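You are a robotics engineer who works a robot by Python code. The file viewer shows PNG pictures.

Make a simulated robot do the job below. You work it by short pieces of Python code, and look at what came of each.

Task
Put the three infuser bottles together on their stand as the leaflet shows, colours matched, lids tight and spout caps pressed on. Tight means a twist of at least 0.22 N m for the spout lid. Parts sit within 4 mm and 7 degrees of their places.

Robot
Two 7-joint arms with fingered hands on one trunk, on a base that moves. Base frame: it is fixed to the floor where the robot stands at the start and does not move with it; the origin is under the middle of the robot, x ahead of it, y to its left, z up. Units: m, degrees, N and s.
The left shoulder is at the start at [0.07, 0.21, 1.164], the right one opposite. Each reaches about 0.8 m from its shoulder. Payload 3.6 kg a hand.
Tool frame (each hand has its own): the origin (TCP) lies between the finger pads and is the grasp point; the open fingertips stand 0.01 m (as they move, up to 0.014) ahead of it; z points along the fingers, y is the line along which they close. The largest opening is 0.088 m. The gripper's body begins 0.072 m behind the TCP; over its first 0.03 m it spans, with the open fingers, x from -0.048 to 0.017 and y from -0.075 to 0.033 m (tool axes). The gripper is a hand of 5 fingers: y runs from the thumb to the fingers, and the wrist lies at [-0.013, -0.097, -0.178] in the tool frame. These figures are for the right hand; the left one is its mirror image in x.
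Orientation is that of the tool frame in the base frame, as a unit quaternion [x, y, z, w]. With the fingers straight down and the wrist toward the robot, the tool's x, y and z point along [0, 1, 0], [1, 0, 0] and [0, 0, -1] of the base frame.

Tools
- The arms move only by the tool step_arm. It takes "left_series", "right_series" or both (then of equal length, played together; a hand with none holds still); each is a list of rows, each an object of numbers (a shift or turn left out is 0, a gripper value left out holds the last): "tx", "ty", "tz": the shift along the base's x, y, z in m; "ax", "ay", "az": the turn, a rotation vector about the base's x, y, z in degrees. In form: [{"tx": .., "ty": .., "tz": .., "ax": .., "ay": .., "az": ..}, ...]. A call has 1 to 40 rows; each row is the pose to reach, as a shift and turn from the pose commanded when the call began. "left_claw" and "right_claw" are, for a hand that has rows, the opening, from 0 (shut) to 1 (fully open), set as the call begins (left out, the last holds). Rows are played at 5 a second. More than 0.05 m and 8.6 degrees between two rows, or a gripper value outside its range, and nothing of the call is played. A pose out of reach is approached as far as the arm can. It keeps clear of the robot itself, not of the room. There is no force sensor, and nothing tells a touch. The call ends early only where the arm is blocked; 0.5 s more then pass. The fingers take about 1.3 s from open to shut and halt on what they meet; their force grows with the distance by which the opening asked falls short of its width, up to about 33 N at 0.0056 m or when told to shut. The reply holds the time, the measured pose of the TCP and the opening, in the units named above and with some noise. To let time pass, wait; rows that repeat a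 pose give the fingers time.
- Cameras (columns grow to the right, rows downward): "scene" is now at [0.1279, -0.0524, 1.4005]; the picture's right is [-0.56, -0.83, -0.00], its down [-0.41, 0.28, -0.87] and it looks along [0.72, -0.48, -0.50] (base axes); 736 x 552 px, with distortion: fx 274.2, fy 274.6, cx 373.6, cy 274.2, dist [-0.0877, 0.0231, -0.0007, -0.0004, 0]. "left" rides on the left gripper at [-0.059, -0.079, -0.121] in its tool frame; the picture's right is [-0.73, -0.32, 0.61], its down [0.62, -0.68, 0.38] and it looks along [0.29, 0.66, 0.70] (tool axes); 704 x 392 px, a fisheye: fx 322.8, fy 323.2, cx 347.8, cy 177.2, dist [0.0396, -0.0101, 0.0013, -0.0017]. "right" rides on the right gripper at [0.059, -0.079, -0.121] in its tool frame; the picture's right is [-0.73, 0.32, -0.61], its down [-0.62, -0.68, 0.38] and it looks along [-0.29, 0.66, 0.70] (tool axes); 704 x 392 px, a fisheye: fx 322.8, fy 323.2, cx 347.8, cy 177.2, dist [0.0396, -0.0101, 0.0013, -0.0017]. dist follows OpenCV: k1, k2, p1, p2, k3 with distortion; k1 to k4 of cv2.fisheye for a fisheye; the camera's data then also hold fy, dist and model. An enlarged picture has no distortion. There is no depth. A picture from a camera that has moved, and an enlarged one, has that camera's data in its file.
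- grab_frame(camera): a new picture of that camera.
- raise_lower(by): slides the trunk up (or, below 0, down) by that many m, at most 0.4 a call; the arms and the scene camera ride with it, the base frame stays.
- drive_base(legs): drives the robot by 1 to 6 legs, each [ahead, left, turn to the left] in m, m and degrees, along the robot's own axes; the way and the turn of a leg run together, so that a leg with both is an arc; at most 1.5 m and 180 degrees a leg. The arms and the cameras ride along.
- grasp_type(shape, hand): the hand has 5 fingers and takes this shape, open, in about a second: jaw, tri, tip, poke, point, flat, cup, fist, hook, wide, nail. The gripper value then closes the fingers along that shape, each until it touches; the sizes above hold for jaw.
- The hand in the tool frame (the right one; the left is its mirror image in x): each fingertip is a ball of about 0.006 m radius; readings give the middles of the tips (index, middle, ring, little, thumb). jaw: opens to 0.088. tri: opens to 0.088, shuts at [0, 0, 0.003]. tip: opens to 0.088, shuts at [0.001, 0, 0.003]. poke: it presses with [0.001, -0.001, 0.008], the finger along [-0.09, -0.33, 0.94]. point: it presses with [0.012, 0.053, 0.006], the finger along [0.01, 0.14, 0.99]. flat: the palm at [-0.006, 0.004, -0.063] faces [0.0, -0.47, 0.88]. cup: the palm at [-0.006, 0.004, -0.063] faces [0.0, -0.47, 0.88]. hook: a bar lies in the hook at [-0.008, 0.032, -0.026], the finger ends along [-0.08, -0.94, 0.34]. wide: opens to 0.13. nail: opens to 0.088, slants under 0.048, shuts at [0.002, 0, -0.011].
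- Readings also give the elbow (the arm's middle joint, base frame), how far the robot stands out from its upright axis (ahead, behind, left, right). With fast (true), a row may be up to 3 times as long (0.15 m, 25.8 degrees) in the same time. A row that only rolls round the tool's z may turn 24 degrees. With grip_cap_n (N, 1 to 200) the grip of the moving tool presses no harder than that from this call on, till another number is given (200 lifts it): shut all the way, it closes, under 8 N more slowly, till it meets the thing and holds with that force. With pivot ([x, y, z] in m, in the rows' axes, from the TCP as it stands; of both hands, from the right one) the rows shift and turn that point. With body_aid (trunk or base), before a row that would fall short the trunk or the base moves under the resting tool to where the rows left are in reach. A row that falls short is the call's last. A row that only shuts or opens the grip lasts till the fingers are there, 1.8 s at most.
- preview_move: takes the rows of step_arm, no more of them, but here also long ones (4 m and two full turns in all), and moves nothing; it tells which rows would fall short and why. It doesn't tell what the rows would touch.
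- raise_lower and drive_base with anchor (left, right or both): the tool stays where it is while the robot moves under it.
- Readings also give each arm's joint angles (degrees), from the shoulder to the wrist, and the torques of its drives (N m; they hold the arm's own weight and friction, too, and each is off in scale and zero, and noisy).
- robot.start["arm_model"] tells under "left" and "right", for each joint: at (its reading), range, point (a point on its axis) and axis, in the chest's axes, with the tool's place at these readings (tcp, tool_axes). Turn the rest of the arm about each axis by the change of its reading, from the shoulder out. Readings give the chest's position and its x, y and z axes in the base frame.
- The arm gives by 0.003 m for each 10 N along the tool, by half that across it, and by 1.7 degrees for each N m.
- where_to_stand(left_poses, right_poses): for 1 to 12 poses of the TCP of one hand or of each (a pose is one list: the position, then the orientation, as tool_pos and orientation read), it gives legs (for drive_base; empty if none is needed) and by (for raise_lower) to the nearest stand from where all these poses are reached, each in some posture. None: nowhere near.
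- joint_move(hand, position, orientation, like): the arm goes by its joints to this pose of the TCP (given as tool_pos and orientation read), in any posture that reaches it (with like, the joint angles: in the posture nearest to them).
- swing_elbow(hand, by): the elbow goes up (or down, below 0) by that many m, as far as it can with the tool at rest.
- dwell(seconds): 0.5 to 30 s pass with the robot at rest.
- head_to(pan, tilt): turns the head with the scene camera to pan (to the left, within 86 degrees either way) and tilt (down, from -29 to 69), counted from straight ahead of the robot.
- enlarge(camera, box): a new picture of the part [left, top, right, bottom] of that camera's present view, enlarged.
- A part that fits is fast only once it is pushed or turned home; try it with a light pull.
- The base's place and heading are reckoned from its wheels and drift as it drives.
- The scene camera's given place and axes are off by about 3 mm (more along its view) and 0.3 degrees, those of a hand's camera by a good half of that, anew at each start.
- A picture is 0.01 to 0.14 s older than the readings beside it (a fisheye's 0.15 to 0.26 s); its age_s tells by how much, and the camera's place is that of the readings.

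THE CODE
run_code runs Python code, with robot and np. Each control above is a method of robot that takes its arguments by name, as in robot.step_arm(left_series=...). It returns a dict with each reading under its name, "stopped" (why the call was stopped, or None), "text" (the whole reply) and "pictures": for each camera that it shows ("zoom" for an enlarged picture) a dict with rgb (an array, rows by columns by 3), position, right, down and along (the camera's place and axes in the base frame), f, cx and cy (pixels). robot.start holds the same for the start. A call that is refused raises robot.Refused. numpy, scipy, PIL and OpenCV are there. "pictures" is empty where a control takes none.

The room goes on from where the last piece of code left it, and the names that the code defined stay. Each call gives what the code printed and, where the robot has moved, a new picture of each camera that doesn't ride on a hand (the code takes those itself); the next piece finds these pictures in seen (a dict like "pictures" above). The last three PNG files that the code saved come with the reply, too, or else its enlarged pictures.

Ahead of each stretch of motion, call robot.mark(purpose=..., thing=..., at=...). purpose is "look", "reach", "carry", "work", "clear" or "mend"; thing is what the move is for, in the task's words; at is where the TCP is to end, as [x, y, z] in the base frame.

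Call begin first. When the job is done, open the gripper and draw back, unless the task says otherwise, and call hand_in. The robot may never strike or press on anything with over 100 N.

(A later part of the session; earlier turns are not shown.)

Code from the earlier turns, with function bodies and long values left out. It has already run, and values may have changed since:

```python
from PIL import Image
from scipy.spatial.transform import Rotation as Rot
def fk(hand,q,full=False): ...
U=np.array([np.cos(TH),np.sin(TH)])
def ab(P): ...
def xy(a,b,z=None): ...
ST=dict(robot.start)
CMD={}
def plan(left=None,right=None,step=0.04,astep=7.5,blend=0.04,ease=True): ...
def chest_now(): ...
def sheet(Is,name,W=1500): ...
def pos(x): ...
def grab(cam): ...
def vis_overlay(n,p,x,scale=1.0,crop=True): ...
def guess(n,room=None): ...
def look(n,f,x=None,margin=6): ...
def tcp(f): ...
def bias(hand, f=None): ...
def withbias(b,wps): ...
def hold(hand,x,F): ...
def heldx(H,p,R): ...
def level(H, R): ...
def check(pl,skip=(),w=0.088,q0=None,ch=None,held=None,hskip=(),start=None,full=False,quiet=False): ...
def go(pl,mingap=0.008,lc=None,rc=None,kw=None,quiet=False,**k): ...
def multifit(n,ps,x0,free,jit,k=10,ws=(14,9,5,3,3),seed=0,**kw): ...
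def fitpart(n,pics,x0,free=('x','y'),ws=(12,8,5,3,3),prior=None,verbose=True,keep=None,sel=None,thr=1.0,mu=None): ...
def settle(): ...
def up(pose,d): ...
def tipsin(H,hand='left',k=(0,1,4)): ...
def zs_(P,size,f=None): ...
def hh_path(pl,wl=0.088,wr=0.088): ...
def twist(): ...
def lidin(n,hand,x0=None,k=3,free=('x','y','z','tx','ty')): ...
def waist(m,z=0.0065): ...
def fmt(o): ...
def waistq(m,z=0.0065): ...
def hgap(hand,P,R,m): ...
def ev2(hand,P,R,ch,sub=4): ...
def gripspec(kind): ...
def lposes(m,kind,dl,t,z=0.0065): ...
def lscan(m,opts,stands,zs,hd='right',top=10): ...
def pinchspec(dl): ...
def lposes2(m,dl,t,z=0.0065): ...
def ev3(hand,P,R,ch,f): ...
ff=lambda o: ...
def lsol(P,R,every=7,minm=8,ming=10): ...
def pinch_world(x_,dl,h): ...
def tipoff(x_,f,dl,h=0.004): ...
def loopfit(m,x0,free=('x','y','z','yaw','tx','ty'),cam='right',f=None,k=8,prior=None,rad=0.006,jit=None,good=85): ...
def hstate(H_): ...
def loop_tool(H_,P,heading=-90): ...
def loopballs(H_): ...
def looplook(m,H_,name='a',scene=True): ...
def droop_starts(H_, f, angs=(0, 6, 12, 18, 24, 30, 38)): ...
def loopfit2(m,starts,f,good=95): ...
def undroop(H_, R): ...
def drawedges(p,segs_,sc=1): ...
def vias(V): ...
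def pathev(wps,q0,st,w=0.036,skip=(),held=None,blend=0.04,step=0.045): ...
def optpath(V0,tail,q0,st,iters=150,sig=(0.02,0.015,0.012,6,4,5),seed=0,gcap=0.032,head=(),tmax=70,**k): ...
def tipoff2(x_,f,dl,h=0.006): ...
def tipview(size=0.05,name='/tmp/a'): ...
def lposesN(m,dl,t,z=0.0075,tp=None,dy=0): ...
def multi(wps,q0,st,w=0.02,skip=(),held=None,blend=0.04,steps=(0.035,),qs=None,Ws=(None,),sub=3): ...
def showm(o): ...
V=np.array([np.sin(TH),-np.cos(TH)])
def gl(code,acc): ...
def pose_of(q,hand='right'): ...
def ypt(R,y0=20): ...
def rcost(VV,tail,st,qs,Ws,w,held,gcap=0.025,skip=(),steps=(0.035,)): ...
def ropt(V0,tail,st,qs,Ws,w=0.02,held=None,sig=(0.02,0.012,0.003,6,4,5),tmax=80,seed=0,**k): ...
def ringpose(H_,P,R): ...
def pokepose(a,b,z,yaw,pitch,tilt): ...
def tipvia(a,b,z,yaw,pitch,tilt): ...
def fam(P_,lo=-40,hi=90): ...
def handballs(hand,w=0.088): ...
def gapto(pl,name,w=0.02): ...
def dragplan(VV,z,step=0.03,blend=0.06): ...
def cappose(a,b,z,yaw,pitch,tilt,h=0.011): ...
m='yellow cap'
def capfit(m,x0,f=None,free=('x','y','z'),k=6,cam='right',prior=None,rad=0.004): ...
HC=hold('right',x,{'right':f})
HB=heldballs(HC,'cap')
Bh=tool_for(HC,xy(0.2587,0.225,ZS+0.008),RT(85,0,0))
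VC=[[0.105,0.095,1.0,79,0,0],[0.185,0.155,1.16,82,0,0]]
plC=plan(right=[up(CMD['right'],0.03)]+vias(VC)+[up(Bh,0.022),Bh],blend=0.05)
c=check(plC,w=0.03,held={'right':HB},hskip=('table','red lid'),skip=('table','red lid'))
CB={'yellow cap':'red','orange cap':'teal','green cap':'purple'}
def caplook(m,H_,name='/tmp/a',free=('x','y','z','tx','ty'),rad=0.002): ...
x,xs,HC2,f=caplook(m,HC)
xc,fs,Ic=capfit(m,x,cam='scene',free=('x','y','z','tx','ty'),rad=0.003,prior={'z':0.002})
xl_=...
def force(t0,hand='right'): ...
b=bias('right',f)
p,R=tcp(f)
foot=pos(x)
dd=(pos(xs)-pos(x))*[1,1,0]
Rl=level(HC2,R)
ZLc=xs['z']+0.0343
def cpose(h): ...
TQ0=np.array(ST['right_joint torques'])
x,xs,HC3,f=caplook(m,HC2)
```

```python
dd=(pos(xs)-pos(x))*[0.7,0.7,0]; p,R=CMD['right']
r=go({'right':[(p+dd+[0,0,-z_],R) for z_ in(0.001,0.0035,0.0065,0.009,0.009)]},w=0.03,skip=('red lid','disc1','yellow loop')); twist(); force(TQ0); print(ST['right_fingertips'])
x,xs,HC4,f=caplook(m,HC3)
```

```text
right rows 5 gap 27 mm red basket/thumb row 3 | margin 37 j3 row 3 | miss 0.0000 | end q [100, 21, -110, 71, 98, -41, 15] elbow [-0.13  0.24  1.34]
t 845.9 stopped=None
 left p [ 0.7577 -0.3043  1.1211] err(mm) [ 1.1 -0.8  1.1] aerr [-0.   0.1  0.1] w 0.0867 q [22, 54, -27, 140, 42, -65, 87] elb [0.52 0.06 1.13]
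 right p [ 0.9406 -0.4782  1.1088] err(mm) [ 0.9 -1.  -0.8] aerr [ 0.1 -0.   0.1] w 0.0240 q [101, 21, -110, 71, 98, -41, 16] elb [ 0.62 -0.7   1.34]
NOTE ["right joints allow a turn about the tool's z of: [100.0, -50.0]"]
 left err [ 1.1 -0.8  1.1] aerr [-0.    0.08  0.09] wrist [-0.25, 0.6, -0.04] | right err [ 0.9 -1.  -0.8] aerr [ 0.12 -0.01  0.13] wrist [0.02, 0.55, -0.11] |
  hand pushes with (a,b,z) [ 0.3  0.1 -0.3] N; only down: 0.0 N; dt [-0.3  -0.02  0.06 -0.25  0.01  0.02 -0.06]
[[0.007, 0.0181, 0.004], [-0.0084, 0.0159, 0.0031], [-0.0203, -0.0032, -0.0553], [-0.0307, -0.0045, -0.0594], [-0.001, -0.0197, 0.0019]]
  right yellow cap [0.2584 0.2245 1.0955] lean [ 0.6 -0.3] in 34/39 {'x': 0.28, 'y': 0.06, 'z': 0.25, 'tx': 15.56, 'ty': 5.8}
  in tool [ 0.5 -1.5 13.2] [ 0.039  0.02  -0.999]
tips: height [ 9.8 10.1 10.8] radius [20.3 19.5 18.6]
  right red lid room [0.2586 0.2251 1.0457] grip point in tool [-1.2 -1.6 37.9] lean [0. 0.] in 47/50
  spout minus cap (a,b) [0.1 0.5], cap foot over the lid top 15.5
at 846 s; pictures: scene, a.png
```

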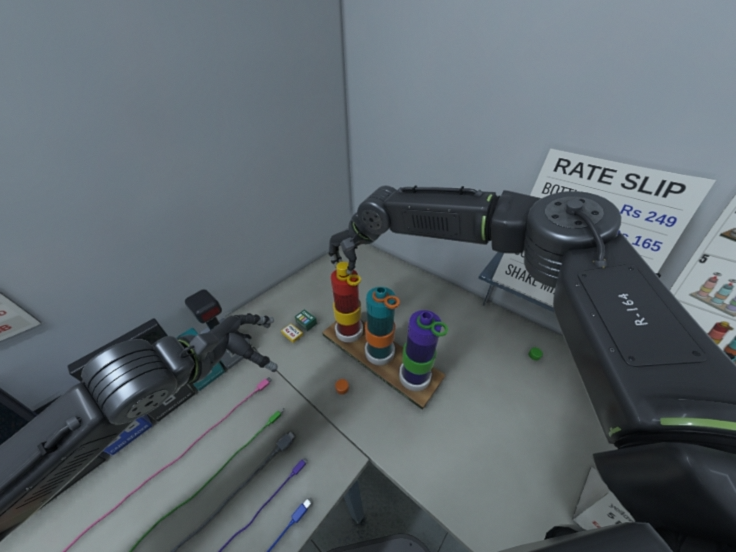

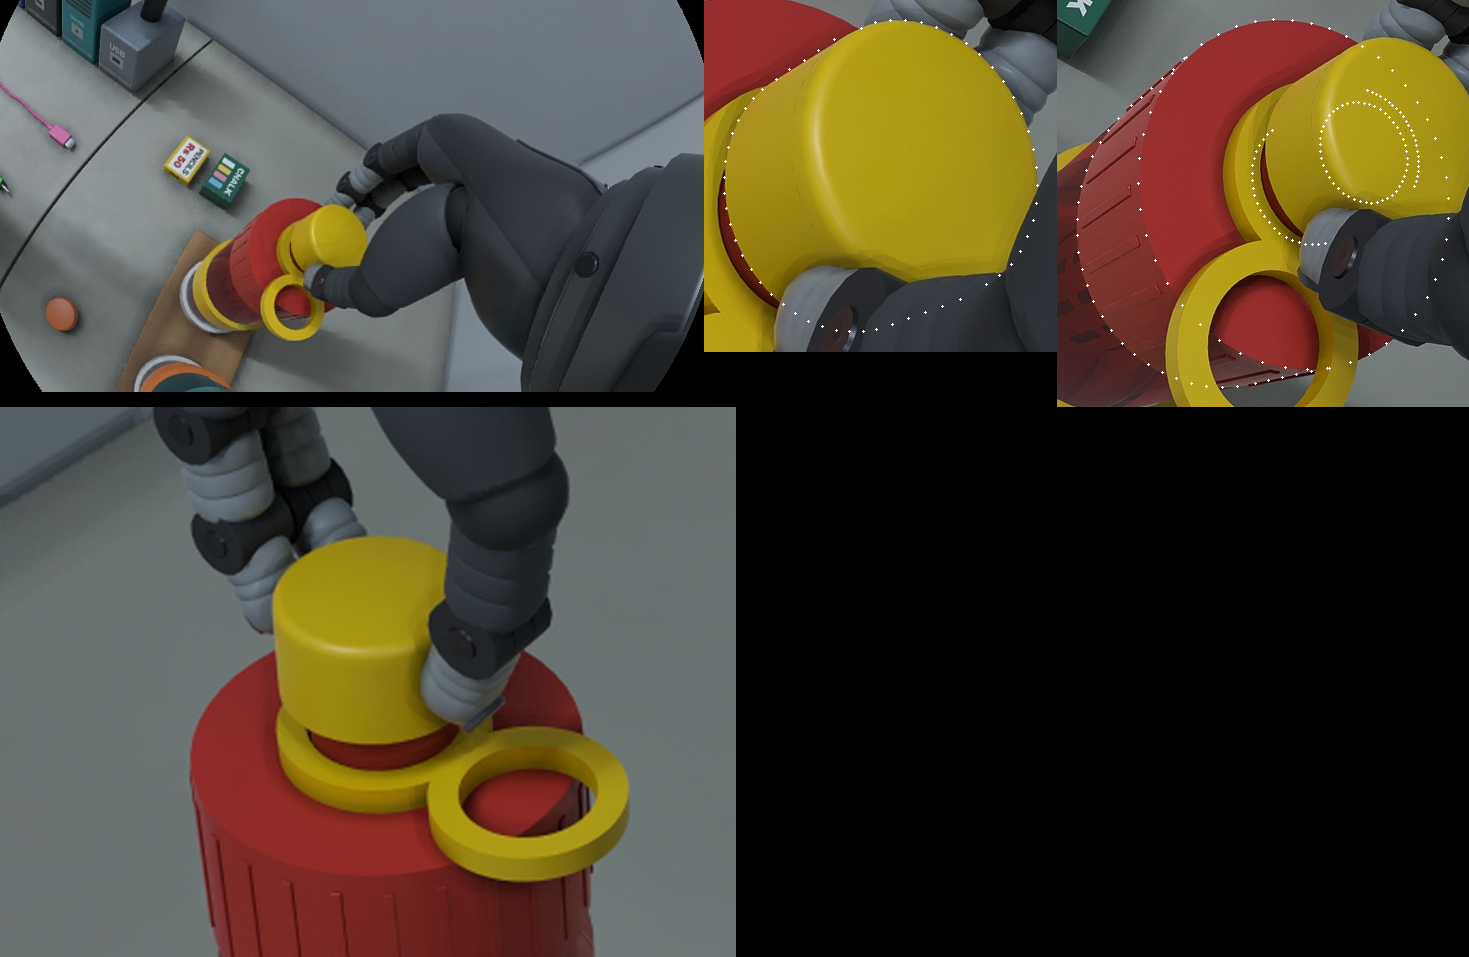

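```python
p,R=CMD['right']; print(CMD['right'][0])
r=go({'right':[(p+[0,0,-z_],R) for z_ in(0.002,0.004,0.006,0.006)]},w=0.03,skip=('red lid','disc1','yellow loop','red basket'),kw={'grip_cap_n':25}); twist(); force(TQ0); print(ST['right_fingertips'],ST['right_width'])
x,xs,HC5,f=caplook(m,HC4)
```

```text
[ 0.9397 -0.4772  1.1096]
right rows 4 gap 27 mm red lid spout/fold row 2 | margin 37 j3 row 2 | miss 0.0000 | end q [100, 21, -110, 70, 97, -40, 16] elbow [-0.13  0.24  1.34]
t 847.3 stopped=None
 left p [ 0.7576 -0.3043  1.1211] err(mm) [ 1.  -0.8  1.1] aerr [-0.   0.1  0.1] w 0.0867 q [22, 54, -27, 140, 42, -65, 87] elb [0.52 0.06 1.13]
 right p [ 0.9401 -0.4782  1.1021] err(mm) [ 0.4 -1.  -1.5] aerr [ 0.1 -0.   0.1] w 0.0194 q [100, 21, -110, 71, 97, -40, 16] elb [ 0.62 -0.7   1.34]
NOTE ["right joints allow a turn about the tool's z of: [100.0, -50.0]"]
 left err [ 1.  -0.8  1.1] aerr [-0.    0.08  0.09] wrist [-0.27, 0.71, -0.04] | right err [ 0.4 -1.  -1.5] aerr [ 0.12 -0.01  0.13] wrist [0.05, 0.48, -0.11] |
  hand pushes with (a,b,z) [-0.3 -0.  -0. ] N; only down: 0.3 N; dt [-0.2  -0.1   0.05 -0.26  0.04 -0.05 -0.06]
[[0.0079, 0.017, 0.0036], [-0.0071, 0.0163, 0.004], [-0.0203, -0.0032, -0.0553], [-0.0307, -0.0045, -0.0594], [-0.0006, -0.0195, 0.0022]] 0.0194
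  right yellow cap [0.2588 0.2239 1.0888] lean [ 1.1 -1.9] in 38/43 {'x': 0.2, 'y': 0.05, 'z': 0.18, 'tx': 11.55, 'ty': 5.42}
  in tool [ 0.7 -1.2 13.5] [ 0.009  0.015 -1.   ]
tips: height [10.3  9.7 11. ] radius [19.4 19.1 18.5]
  right red lid room [0.2585 0.2242 1.0486] grip point in tool [-0.3 -1.6 28.8] lean [0. 0.] in 44/51
  spout minus cap (a,b) [-0.3  0.2], cap foot over the lid top 6.0
at 847 s; pictures: scene, a.png
```

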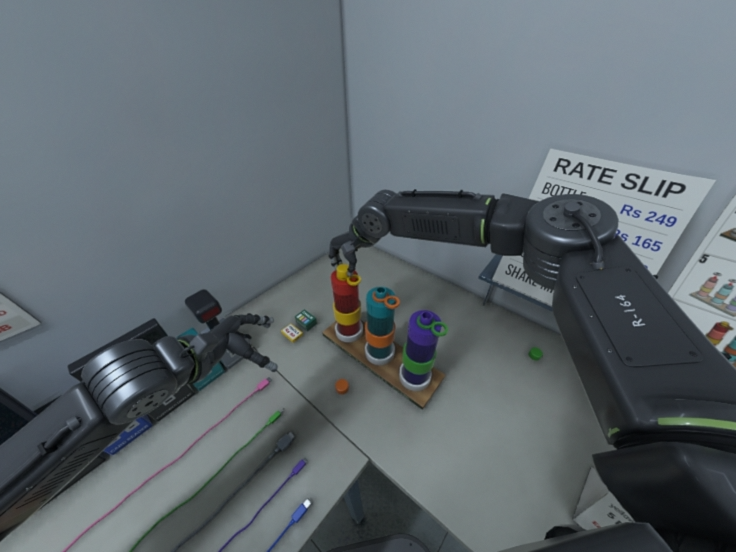

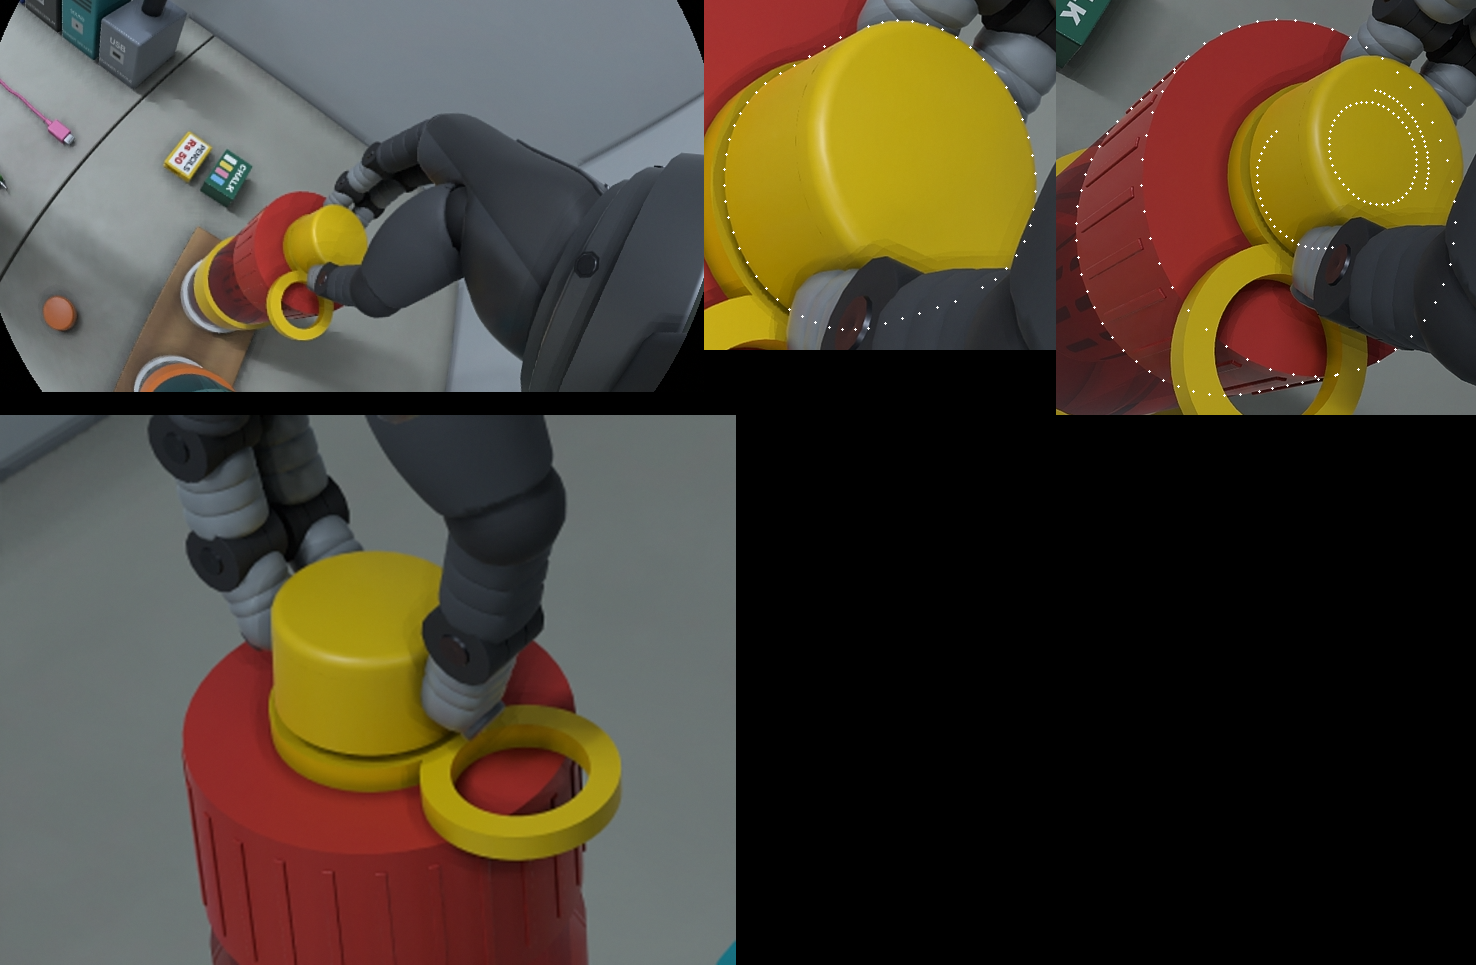

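```python
p,R=CMD['right']
robot.mark(purpose='work',thing='yellow spout cap',at=[float(v) for v in p-[0,0,0.007]])
r=go({'right':[(p+[0,0,-z_],R) for z_ in(0.002,0.004,0.005,0.005)]},w=0.03,skip=('red lid','disc1','yellow loop','red basket')); twist(); force(TQ0); print(ST['right_fingertips'],ST['right_width'])
x,xs,HC6,f=caplook(m,HC5)
```

```text
right rows 4 gap 22 mm red lid spout/fold row 2 | margin 37 j3 row 2 | miss 0.0000 | end q [99, 21, -110, 70, 97, -40, 16] elbow [-0.13  0.24  1.33]
t 848.2 stopped=None
 left p [ 0.7558 -0.3051  1.1215] err(mm) [-0.8 -1.6  1.5] aerr [ 0.  -0.1  0. ] w 0.0867 q [22, 54, -27, 140, 42, -65, 86] elb [0.52 0.06 1.13]
 right p [ 0.9401 -0.4773  1.1003] err(mm) [ 0.4 -0.1  1.7] aerr [ 0.3 -0.2 -0. ] w 0.0201 q [100, 21, -110, 71, 97, -40, 16] elb [ 0.62 -0.7   1.34]
NOTE ["right joints allow a turn about the tool's z of: [100.0, -50.0]"]
 left err [-0.8 -1.6  1.5] aerr [ 0.   -0.13  0.01] wrist [-0.23, 0.69, -0.06] | right err [ 0.4 -0.1  1.7] aerr [ 0.26 -0.23 -0.03] wrist [0.2, -0.04, -0.11] |
  hand pushes with (a,b,z) [ 0.1 -1.2 -6.5] N; only down: 6.3 N; dt [-4.29  0.   -2.05  1.39  0.19 -0.57 -0.06]
[[0.0079, 0.017, 0.0036], [-0.0083, 0.0146, 0.003], [-0.0203, -0.0032, -0.0553], [-0.0307, -0.0045, -0.0594], [0.0013, -0.0204, 0.0023]] 0.0201
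  right yellow cap [0.2604 0.2241 1.0888] lean [-0.7  1.4] in 34/39 {'x': 0.24, 'y': 0.05, 'z': 0.2, 'tx': 14.64, 'ty': 5.58}
  in tool [ 1.  -1.5 13.1] [ 0.073  0.018 -0.997]
tips: height [10.4  9.7 10.5] radius [19.4 18.9 19.1]
  right red lid room [0.2601 0.2238 1.049 ] grip point in tool [ 0.5 -2.1 27.9] lean [0. 0.] in 44/48
  spout minus cap (a,b) [-0.3 -0.2], cap foot over the lid top 5.5
at 848 s; pictures: scene, a.png
```

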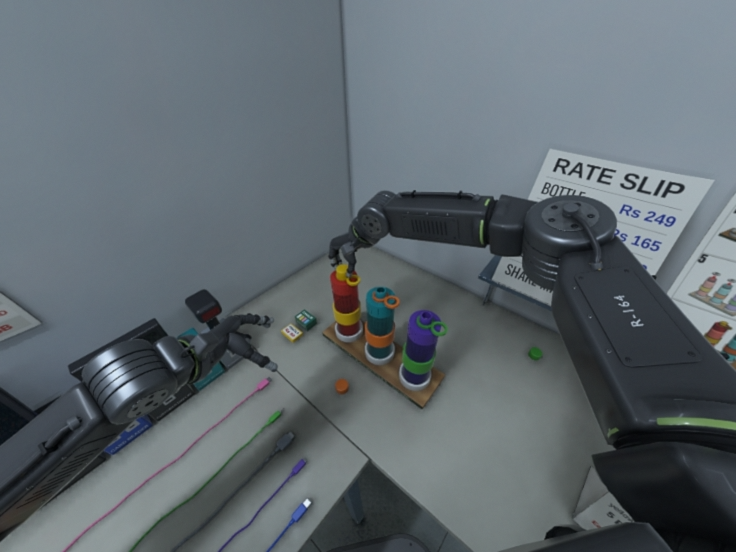

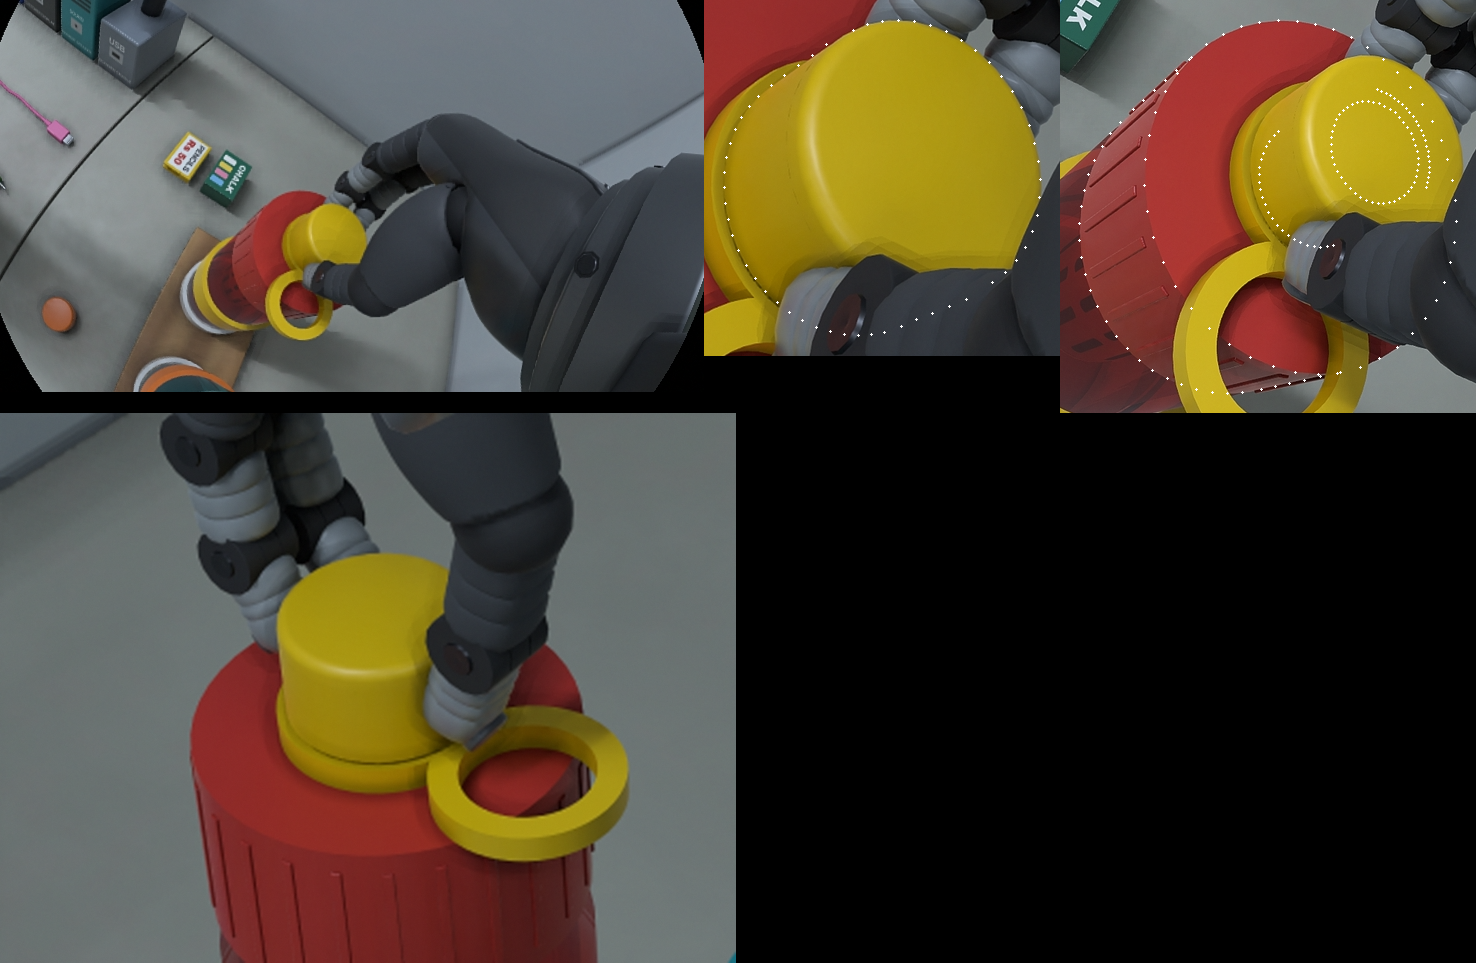

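```python
p,R=CMD['right']
r=go({'right':[(p+[0,0,-z_],R) for z_ in(0.002,0.004,0.0055,0.0055)]},w=0.03,skip=('red lid','disc1','yellow loop','red basket','red bottle')); twist(); force(TQ0); print(ST['right_fingertips'],ST['right_width'])
x,xs,HC7,f=caplook(m,HC6)
```

```text
right rows 4 gap 17 mm red lid spout/fold row 2 | margin 37 j3 row 2 | miss 0.0000 | end q [99, 21, -110, 70, 97, -39, 16] elbow [-0.13  0.24  1.33]
t 849.2 stopped=None
 left p [ 0.7561 -0.3051  1.1217] err(mm) [-0.5 -1.6  1.7] aerr [ 0.  -0.1  0. ] w 0.0867 q [22, 54, -27, 140, 42, -65, 86] elb [0.52 0.06 1.13]
 right p [ 0.9409 -0.4778  1.0994] err(mm) [ 1.2 -0.6  6.3] aerr [ 0.3 -0.4 -0. ] w 0.0200 q [99, 21, -110, 71, 96, -40, 16] elb [ 0.62 -0.7   1.33]
NOTE ["right joints allow a turn about the tool's z of: [100.0, -50.0]"]
 left err [-0.5 -1.6  1.7] aerr [ 0.   -0.13  0.01] wrist [-0.24, 0.62, -0.03] | right err [ 1.2 -0.6  6.3] aerr [ 0.3  -0.38 -0.04] wrist [0.38, -0.85, -0.16] |
  hand pushes with (a,b,z) [  0.2  -2.3 -14.7] N; only down: 14.2 N; dt [-9.32 -1.46 -4.67  2.02  0.37 -1.38 -0.11]
[[0.0079, 0.017, 0.0036], [-0.0083, 0.0146, 0.003], [-0.0203, -0.0032, -0.0553], [-0.0307, -0.0045, -0.0594], [0.0013, -0.0204, 0.0023]] 0.02
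  right yellow cap [0.2578 0.224  1.0878] lean [-1.7  1.7] in 33/37 {'x': 0.27, 'y': 0.06, 'z': 0.22, 'tx': 16.58, 'ty': 5.29}
  in tool [ 0.9 -1.3 12.6] [ 0.084  0.008 -0.996]
tips: height [ 9.7  8.9 10.2] radius [19.3 18.7 19.2]
  right red lid room [0.2574 0.2237 1.048 ] grip point in tool [ 0.5 -2.1 27.4] lean [0. 0.] in 41/49
  spout minus cap (a,b) [-0.4 -0.3], cap foot over the lid top 5.5
at 849 s; pictures: scene, a.png
```

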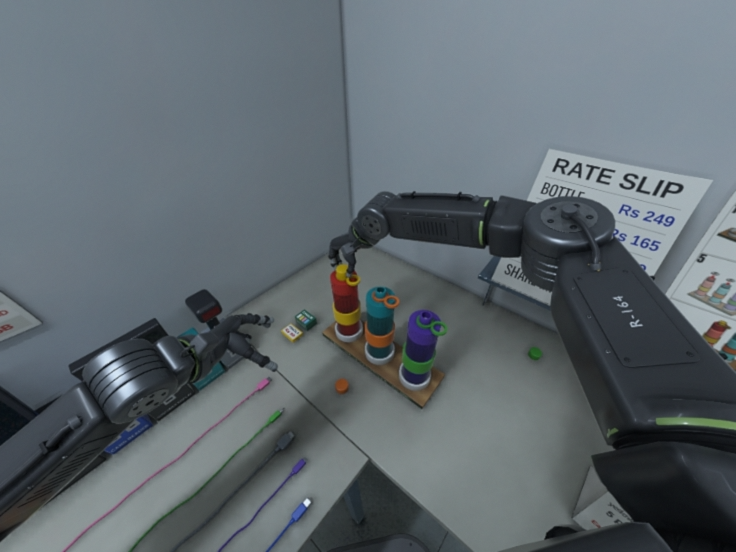

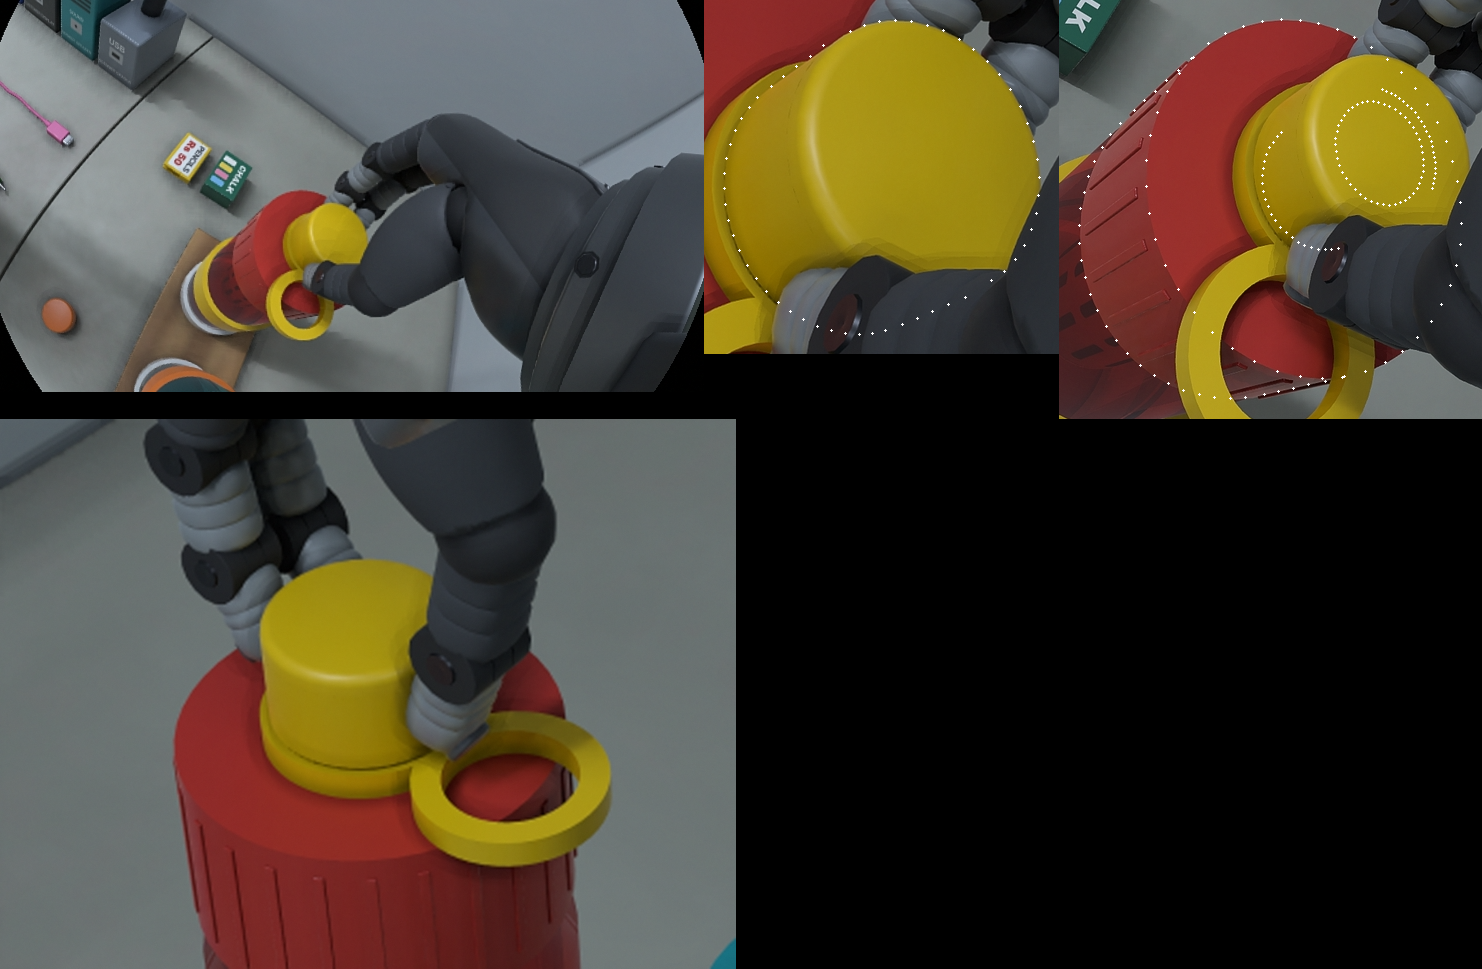

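```python
p,R=CMD['right']; SK=('red lid','disc1','yellow loop','red basket','red bottle')
r=go({'right':[(p+[0,0,-z_],R) for z_ in(0.0025,0.005,0.005)]},w=0.03,skip=SK); twist(); force(TQ0); print(ST['right_fingertips'],ST['right_width'])
x,xs,HC8,f=caplook(m,HC7,'/tmp/b')
p,R=CMD['right']; zN=1.1016
print(p[2])
r=go({'right':[(np.r_[p[:2],z_],R) for z_ in(p[2]+0.005,p[2]+0.011,zN+0.0015,zN+0.003,zN+0.003)]},w=0.03,skip=SK); twist(); force(TQ0)
x,xs,HC9,f=caplook(m,HC8,'/tmp/a')
```

```text
right rows 3 gap 12 mm red lid spout/fold row 1 | margin 37 j3 row 1 | miss 0.0000 | end q [98, 21, -110, 70, 97, -39, 15] elbow [-0.13  0.24  1.33]
t 849.9 stopped=None
 left p [ 0.7544 -0.3043  1.1225] err(mm) [-2.2 -0.8  2.5] aerr [-0.  -0.1  0.2] w 0.0867 q [23, 54, -27, 140, 42, -65, 86] elb [0.52 0.06 1.13]
 right p [ 0.9409 -0.4769  1.0997] err(mm) [ 1.2  0.3 11.6] aerr [ 0.2 -0.6 -0. ] w 0.0203 q [99, 21, -110, 70, 96, -40, 16] elb [ 0.62 -0.7   1.33]
NOTE ["right joints allow a turn about the tool's z of: [100.0, -50.0]"]
 left err [-2.2 -0.8  2.5] aerr [-0.   -0.07  0.16] wrist [-0.28, 0.64, -0.04] | right err [ 1.2  0.3 11.6] aerr [ 0.18 -0.58 -0.04] wrist [0.4, -1.53, -0.21] |
  hand pushes with (a,b,z) [  0.8  -2.7 -22.5] N; only down: 21.3 N; dt [-13.49  -2.17  -7.58   3.26   0.39  -2.06  -0.16]
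[[0.0071, 0.0176, 0.0031], [-0.0075, 0.0156, 0.0024], [-0.0203, -0.0032, -0.0553], [-0.0307, -0.0045, -0.0594], [0.0013, -0.0204, 0.0023]] 0.0203
  right yellow cap [0.2586 0.2243 1.088 ] lean [-1.2  1.5] in 33/37 {'x': 0.28, 'y': 0.06, 'z': 0.23, 'tx': 16.26, 'ty': 5.45}
  in tool [ 0.9 -1.4 11.9] [ 0.08   0.015 -0.997]
tips: height [9.5 9.  9.3] radius [19.6 19.2 19.2]
  right red lid room [0.258  0.2239 1.0487] grip point in tool [ 0.6 -2.4 26.2] lean [0. 0.] in 39/50
  spout minus cap (a,b) [-0.6 -0.4], cap foot over the lid top 5.0
1.0880819947770124
right rows 5 gap 15 mm red lid spout/fold row 0 | margin 37 j3 row 0 | miss 0.0000 | end q [99, 20, -109, 69, 98, -41, 14] elbow [-0.13  0.24  1.33]
t 851.3 stopped=None
 left p [ 0.7572 -0.3053  1.1208] err(mm) [ 0.6 -1.8  0.8] aerr [0.1 0.  0.1] w 0.0867 q [22, 54, -27, 140, 42, -65, 87] elb [0.52 0.06 1.13]
 right p [ 0.9412 -0.4784  1.1022] err(mm) [ 1.5 -1.2 -2.4] aerr [-0.1  0.1  0. ] w 0.0195 q [100, 21, -110, 72, 96, -41, 17] elb [ 0.62 -0.7   1.33]
NOTE ["right joints allow a turn about the tool's z of: [100.0, -50.0]"]
 left err [ 0.6 -1.8  0.8] aerr [0.07 0.01 0.12] wrist [-0.27, 0.72, 0.0] | right err [ 1.5 -1.2 -2.4] aerr [-0.08  0.11  0.04] wrist [0.1, 0.62, -0.06] |
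  hand pushes with (a,b,z) [-0.8 -0.2  2.1] N; only down: -1.3 N; dt [ 0.87  0.49  0.63 -0.19  0.09  0.09 -0.01]
  right yellow cap [0.2584 0.2244 1.0899] lean [-0.5  0.9] in 38/44 {'x': 0.17, 'y': 0.05, 'z': 0.14, 'tx': 12.0, 'ty': 5.79}
  in tool [ 1.  -1.5 13. ] [ 0.066  0.011 -0.998]
tips: height [10.5  8.1  9.3] radius [19.7 18.  18.7]
  right red lid room [0.2584 0.2241 1.0498] grip point in tool [ 0.6 -1.7 28.1] lean [0. 0.] in 44/53
  spout minus cap (a,b) [-0.  -0.3], cap foot over the lid top 5.8
at 852 s; pictures: scene, b.png, a.png
```

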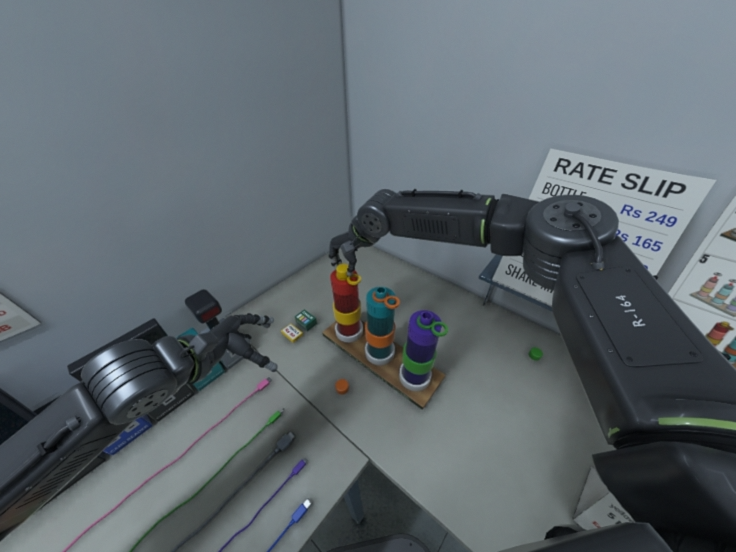

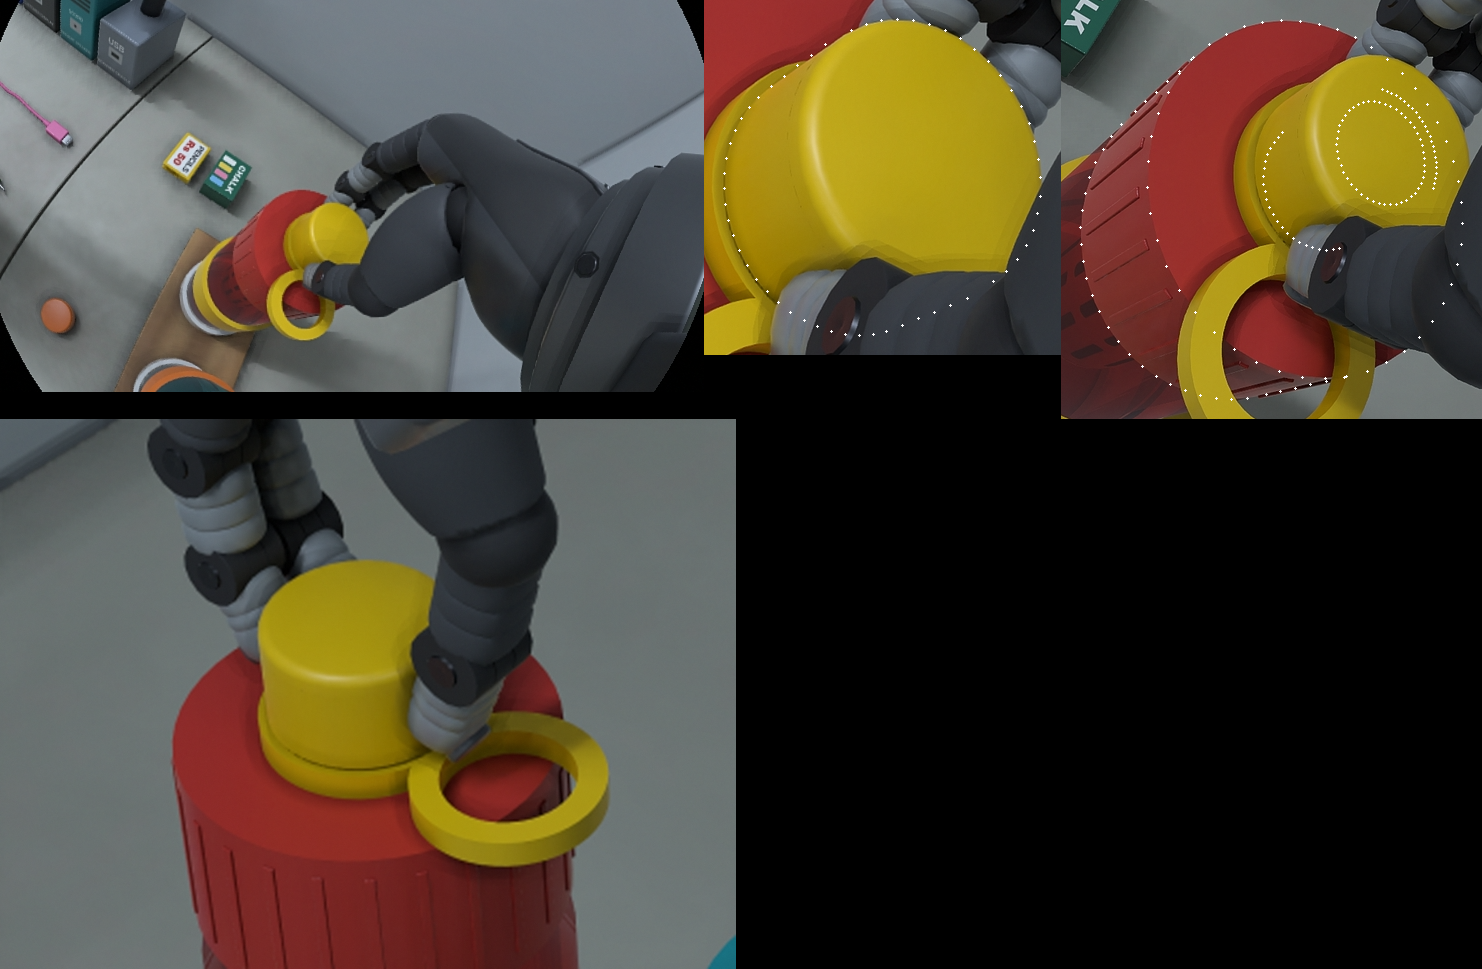

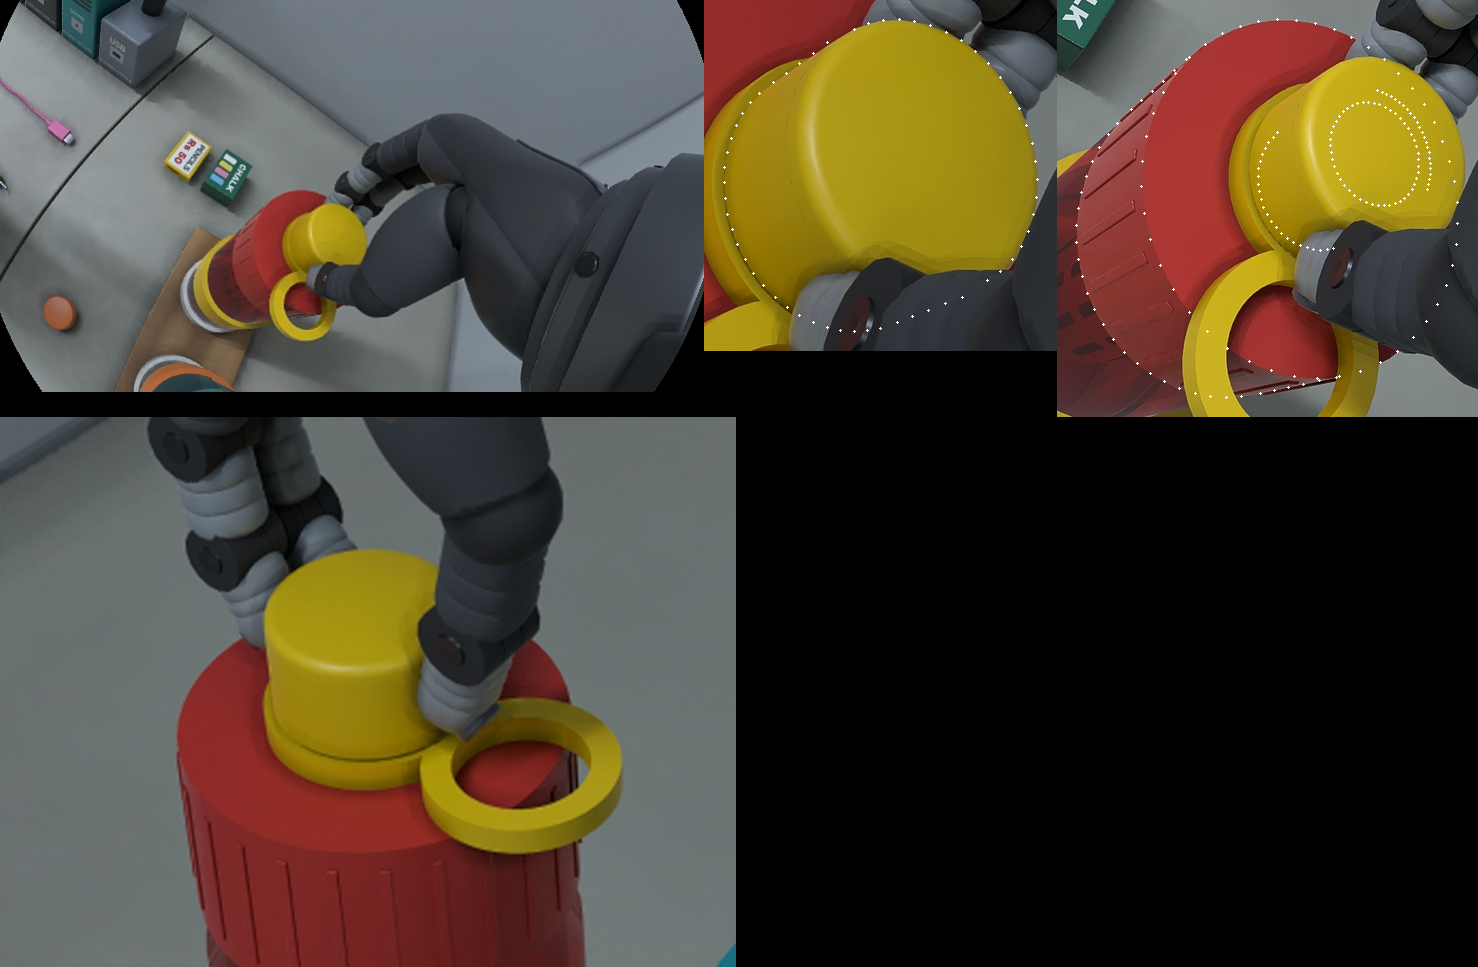

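```python
def rise(col,sl,fs=None):
    fs=fs or grab('scene'); out=[]
    for n_ in(col+' lid',sl+' sleeve'):
        g={'tx':0,'ty':0,**guess(n_)}; p_=look(n_,fs,g,margin=10); x_=fitpart(n_,[p_],g,('x','y','z'),ws=(10,6,4,3),prior={'x':0.001,'y':0.001,'z':0.004},verbose=False); 
        x2=fitpart(n_,[p_],g,('z',),ws=(10,6,4,3),prior={'z':0.004},verbose=False); print(' ',n_,'free',np.round((ab(pos(x_))-ab(pos(g)))*1000,1),'z only %.1f'%((x2['z']-g['z'])*1000),x2['_in'],x2['_n']); out.append(vis_overlay(n_,p_,x2))
    return out
Is_=rise('red','yellow')+rise('teal','orange')
xl_,fl_,Il=loopfit('yellow loop',guess('yellow loop'),free=('x','y','z','yaw'),rad=0.002,good=60)
xl2,fl2,Il2=loopfit('yellow loop',guess('yellow loop'),free=('x','y','yaw'),cam='scene',rad=0.002,good=60)
sheet(Is_+[Il,Il2],'/tmp/a')
```

```text
red lid free [ 0.4 -0.8  1.5] z only 0.4 17 42
  yellow sleeve free [ 0.1 -0.3  0.8] z only 0.4 43 61
  teal lid free [-0.1 -0.2  0.8] z only 0.6 105 138
  orange sleeve free [ 0.1 -0.   0.7] z only 0.7 58 61
  right yellow loop [0.2587 0.2243 1.0841] eye heading -82.7 lean [0. 0.] in 78/82 {'x': 0.07, 'y': 0.04, 'z': 0.15, 'yaw': 1.71}
  scene yellow loop [0.2608 0.2254 1.0826] eye heading -83.1 lean [0. 0.] in 89/94 {'x': 0.08, 'y': 0.09, 'yaw': 3.92}
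at 852 s; pictures: a.png
```

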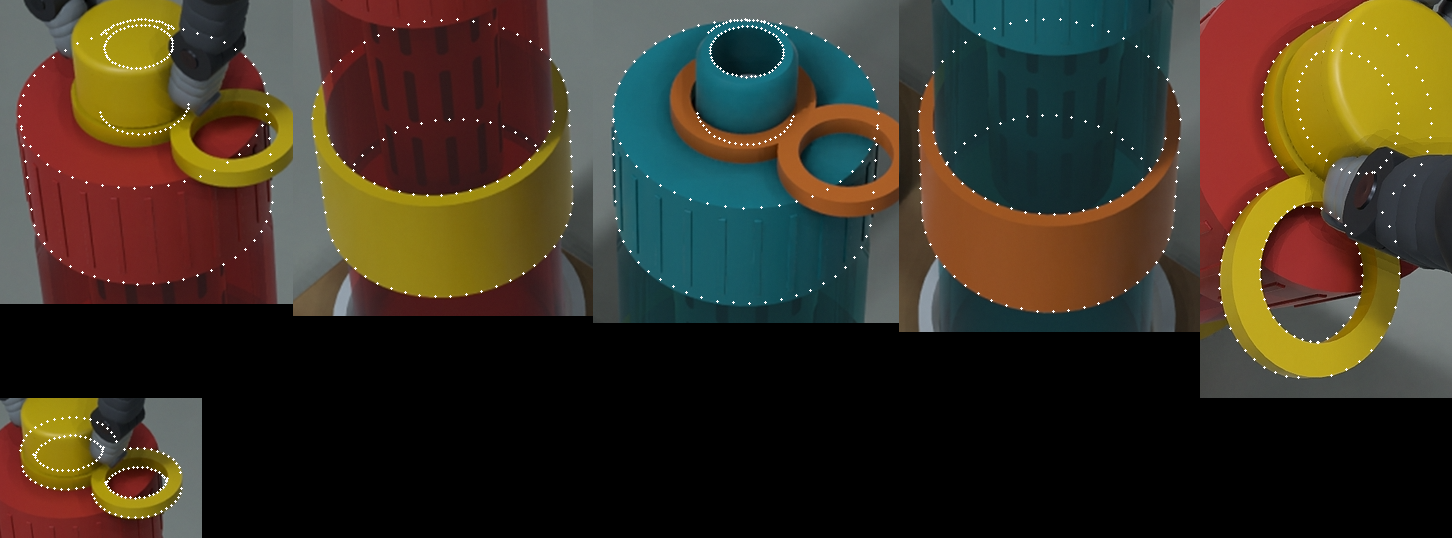

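```python
Z_before=zs_(xy(0.2587,0.225,1.07),0.09)
p,R=CMD['right']; cW=p+R.apply(HC9['c']); ps=[]
for a_,dz in((-1,0.0012),(-3.5,0.0018),(-6,0.0018),(-7.2,0.0018),(-7.2,0.0018)):
    Rk=Rot.from_euler('z',a_,degrees=True)*R; ps.append((cW+[0,0,dz]-Rk.apply(HC9['c']),Rk))
r=go({'right':ps},w=0.03,skip=SK); twist(); force(TQ0)
x,xs,HC10,f=caplook(m,HC9,'/tmp/b')
xl_,fl_,Il=loopfit('yellow loop',{**guess('yellow loop'),'z':xs['z']+0.0343},free=('x','y','z','yaw'),rad=0.002,good=60)
Is_=rise('red','yellow')
sheet([Z_before,zs_(xy(0.2587,0.225,1.07),0.09),Il]+Is_,'/tmp/a')
```

```text
right rows 5 gap 28 mm red lid spout/fold row 0 | margin 34 j3 row 3 | miss 0.0001 | end q [102, 21, -113, 74, 91, -40, 30] elbow [-0.13  0.24  1.35]
t 853.0 stopped=None
 left p [ 0.7573 -0.3054  1.1206] err(mm) [ 0.7 -1.9  0.6] aerr [0.1 0.  0.1] w 0.0867 q [23, 54, -26, 140, 43, -66, 87] elb [0.53 0.06 1.12]
 right p [ 0.9406 -0.4784  1.1051] err(mm) [ 1.  -1.  -1.3] aerr [-0.1  0.  -0. ] w 0.0189 q [105, 20, -116, 74, 93, -39, 31] elb [ 0.62 -0.7   1.35]
NOTE ["right joints allow a turn about the tool's z of: [90.0, -60.0]"]
 left err [ 0.7 -1.9  0.6] aerr [0.07 0.01 0.12] wrist [-0.32, 0.71, -0.02] | right err [ 1.  -1.  -1.3] aerr [-0.13  0.03 -0.04] wrist [0.02, 0.59, 0.02] |
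  hand pushes with (a,b,z) [-0.5 -0.1  1.4] N; only down: -1.0 N; dt [ 1.04 -0.12  0.16 -0.19  0.01  0.06  0.07]
  right yellow cap [0.2587 0.2215 1.0932] lean [-0.1  1.2] in 39/44 {'x': 0.17, 'y': 0.05, 'z': 0.14, 'tx': 11.72, 'ty': 6.2}
  in tool [ 3.2 -2.1 13.4] [ 0.065  0.019 -0.998]
tips: height [10.3 10.2 10.3] radius [19.2 19.  17.7]
  right red lid room [0.2589 0.2215 1.0529] grip point in tool [ 2.5 -2.  28.6] lean [0. 0.] in 45/51
  spout minus cap (a,b) [ 0.2 -0. ], cap foot over the lid top 5.9
  right yellow loop [0.2571 0.2202 1.0914] eye heading -81.4 lean [0. 0.] in 24/34 {'x': 0.12, 'y': 0.06, 'z': 0.28, 'yaw': 2.86}
  red lid free [ 1.4 -2.1  2.5] z only 1.1 6 23
  yellow sleeve free [ 1.1 -1.3  2.3] z only 1.8 8 24
at 853 s; pictures: scene, b.png, a.png
```

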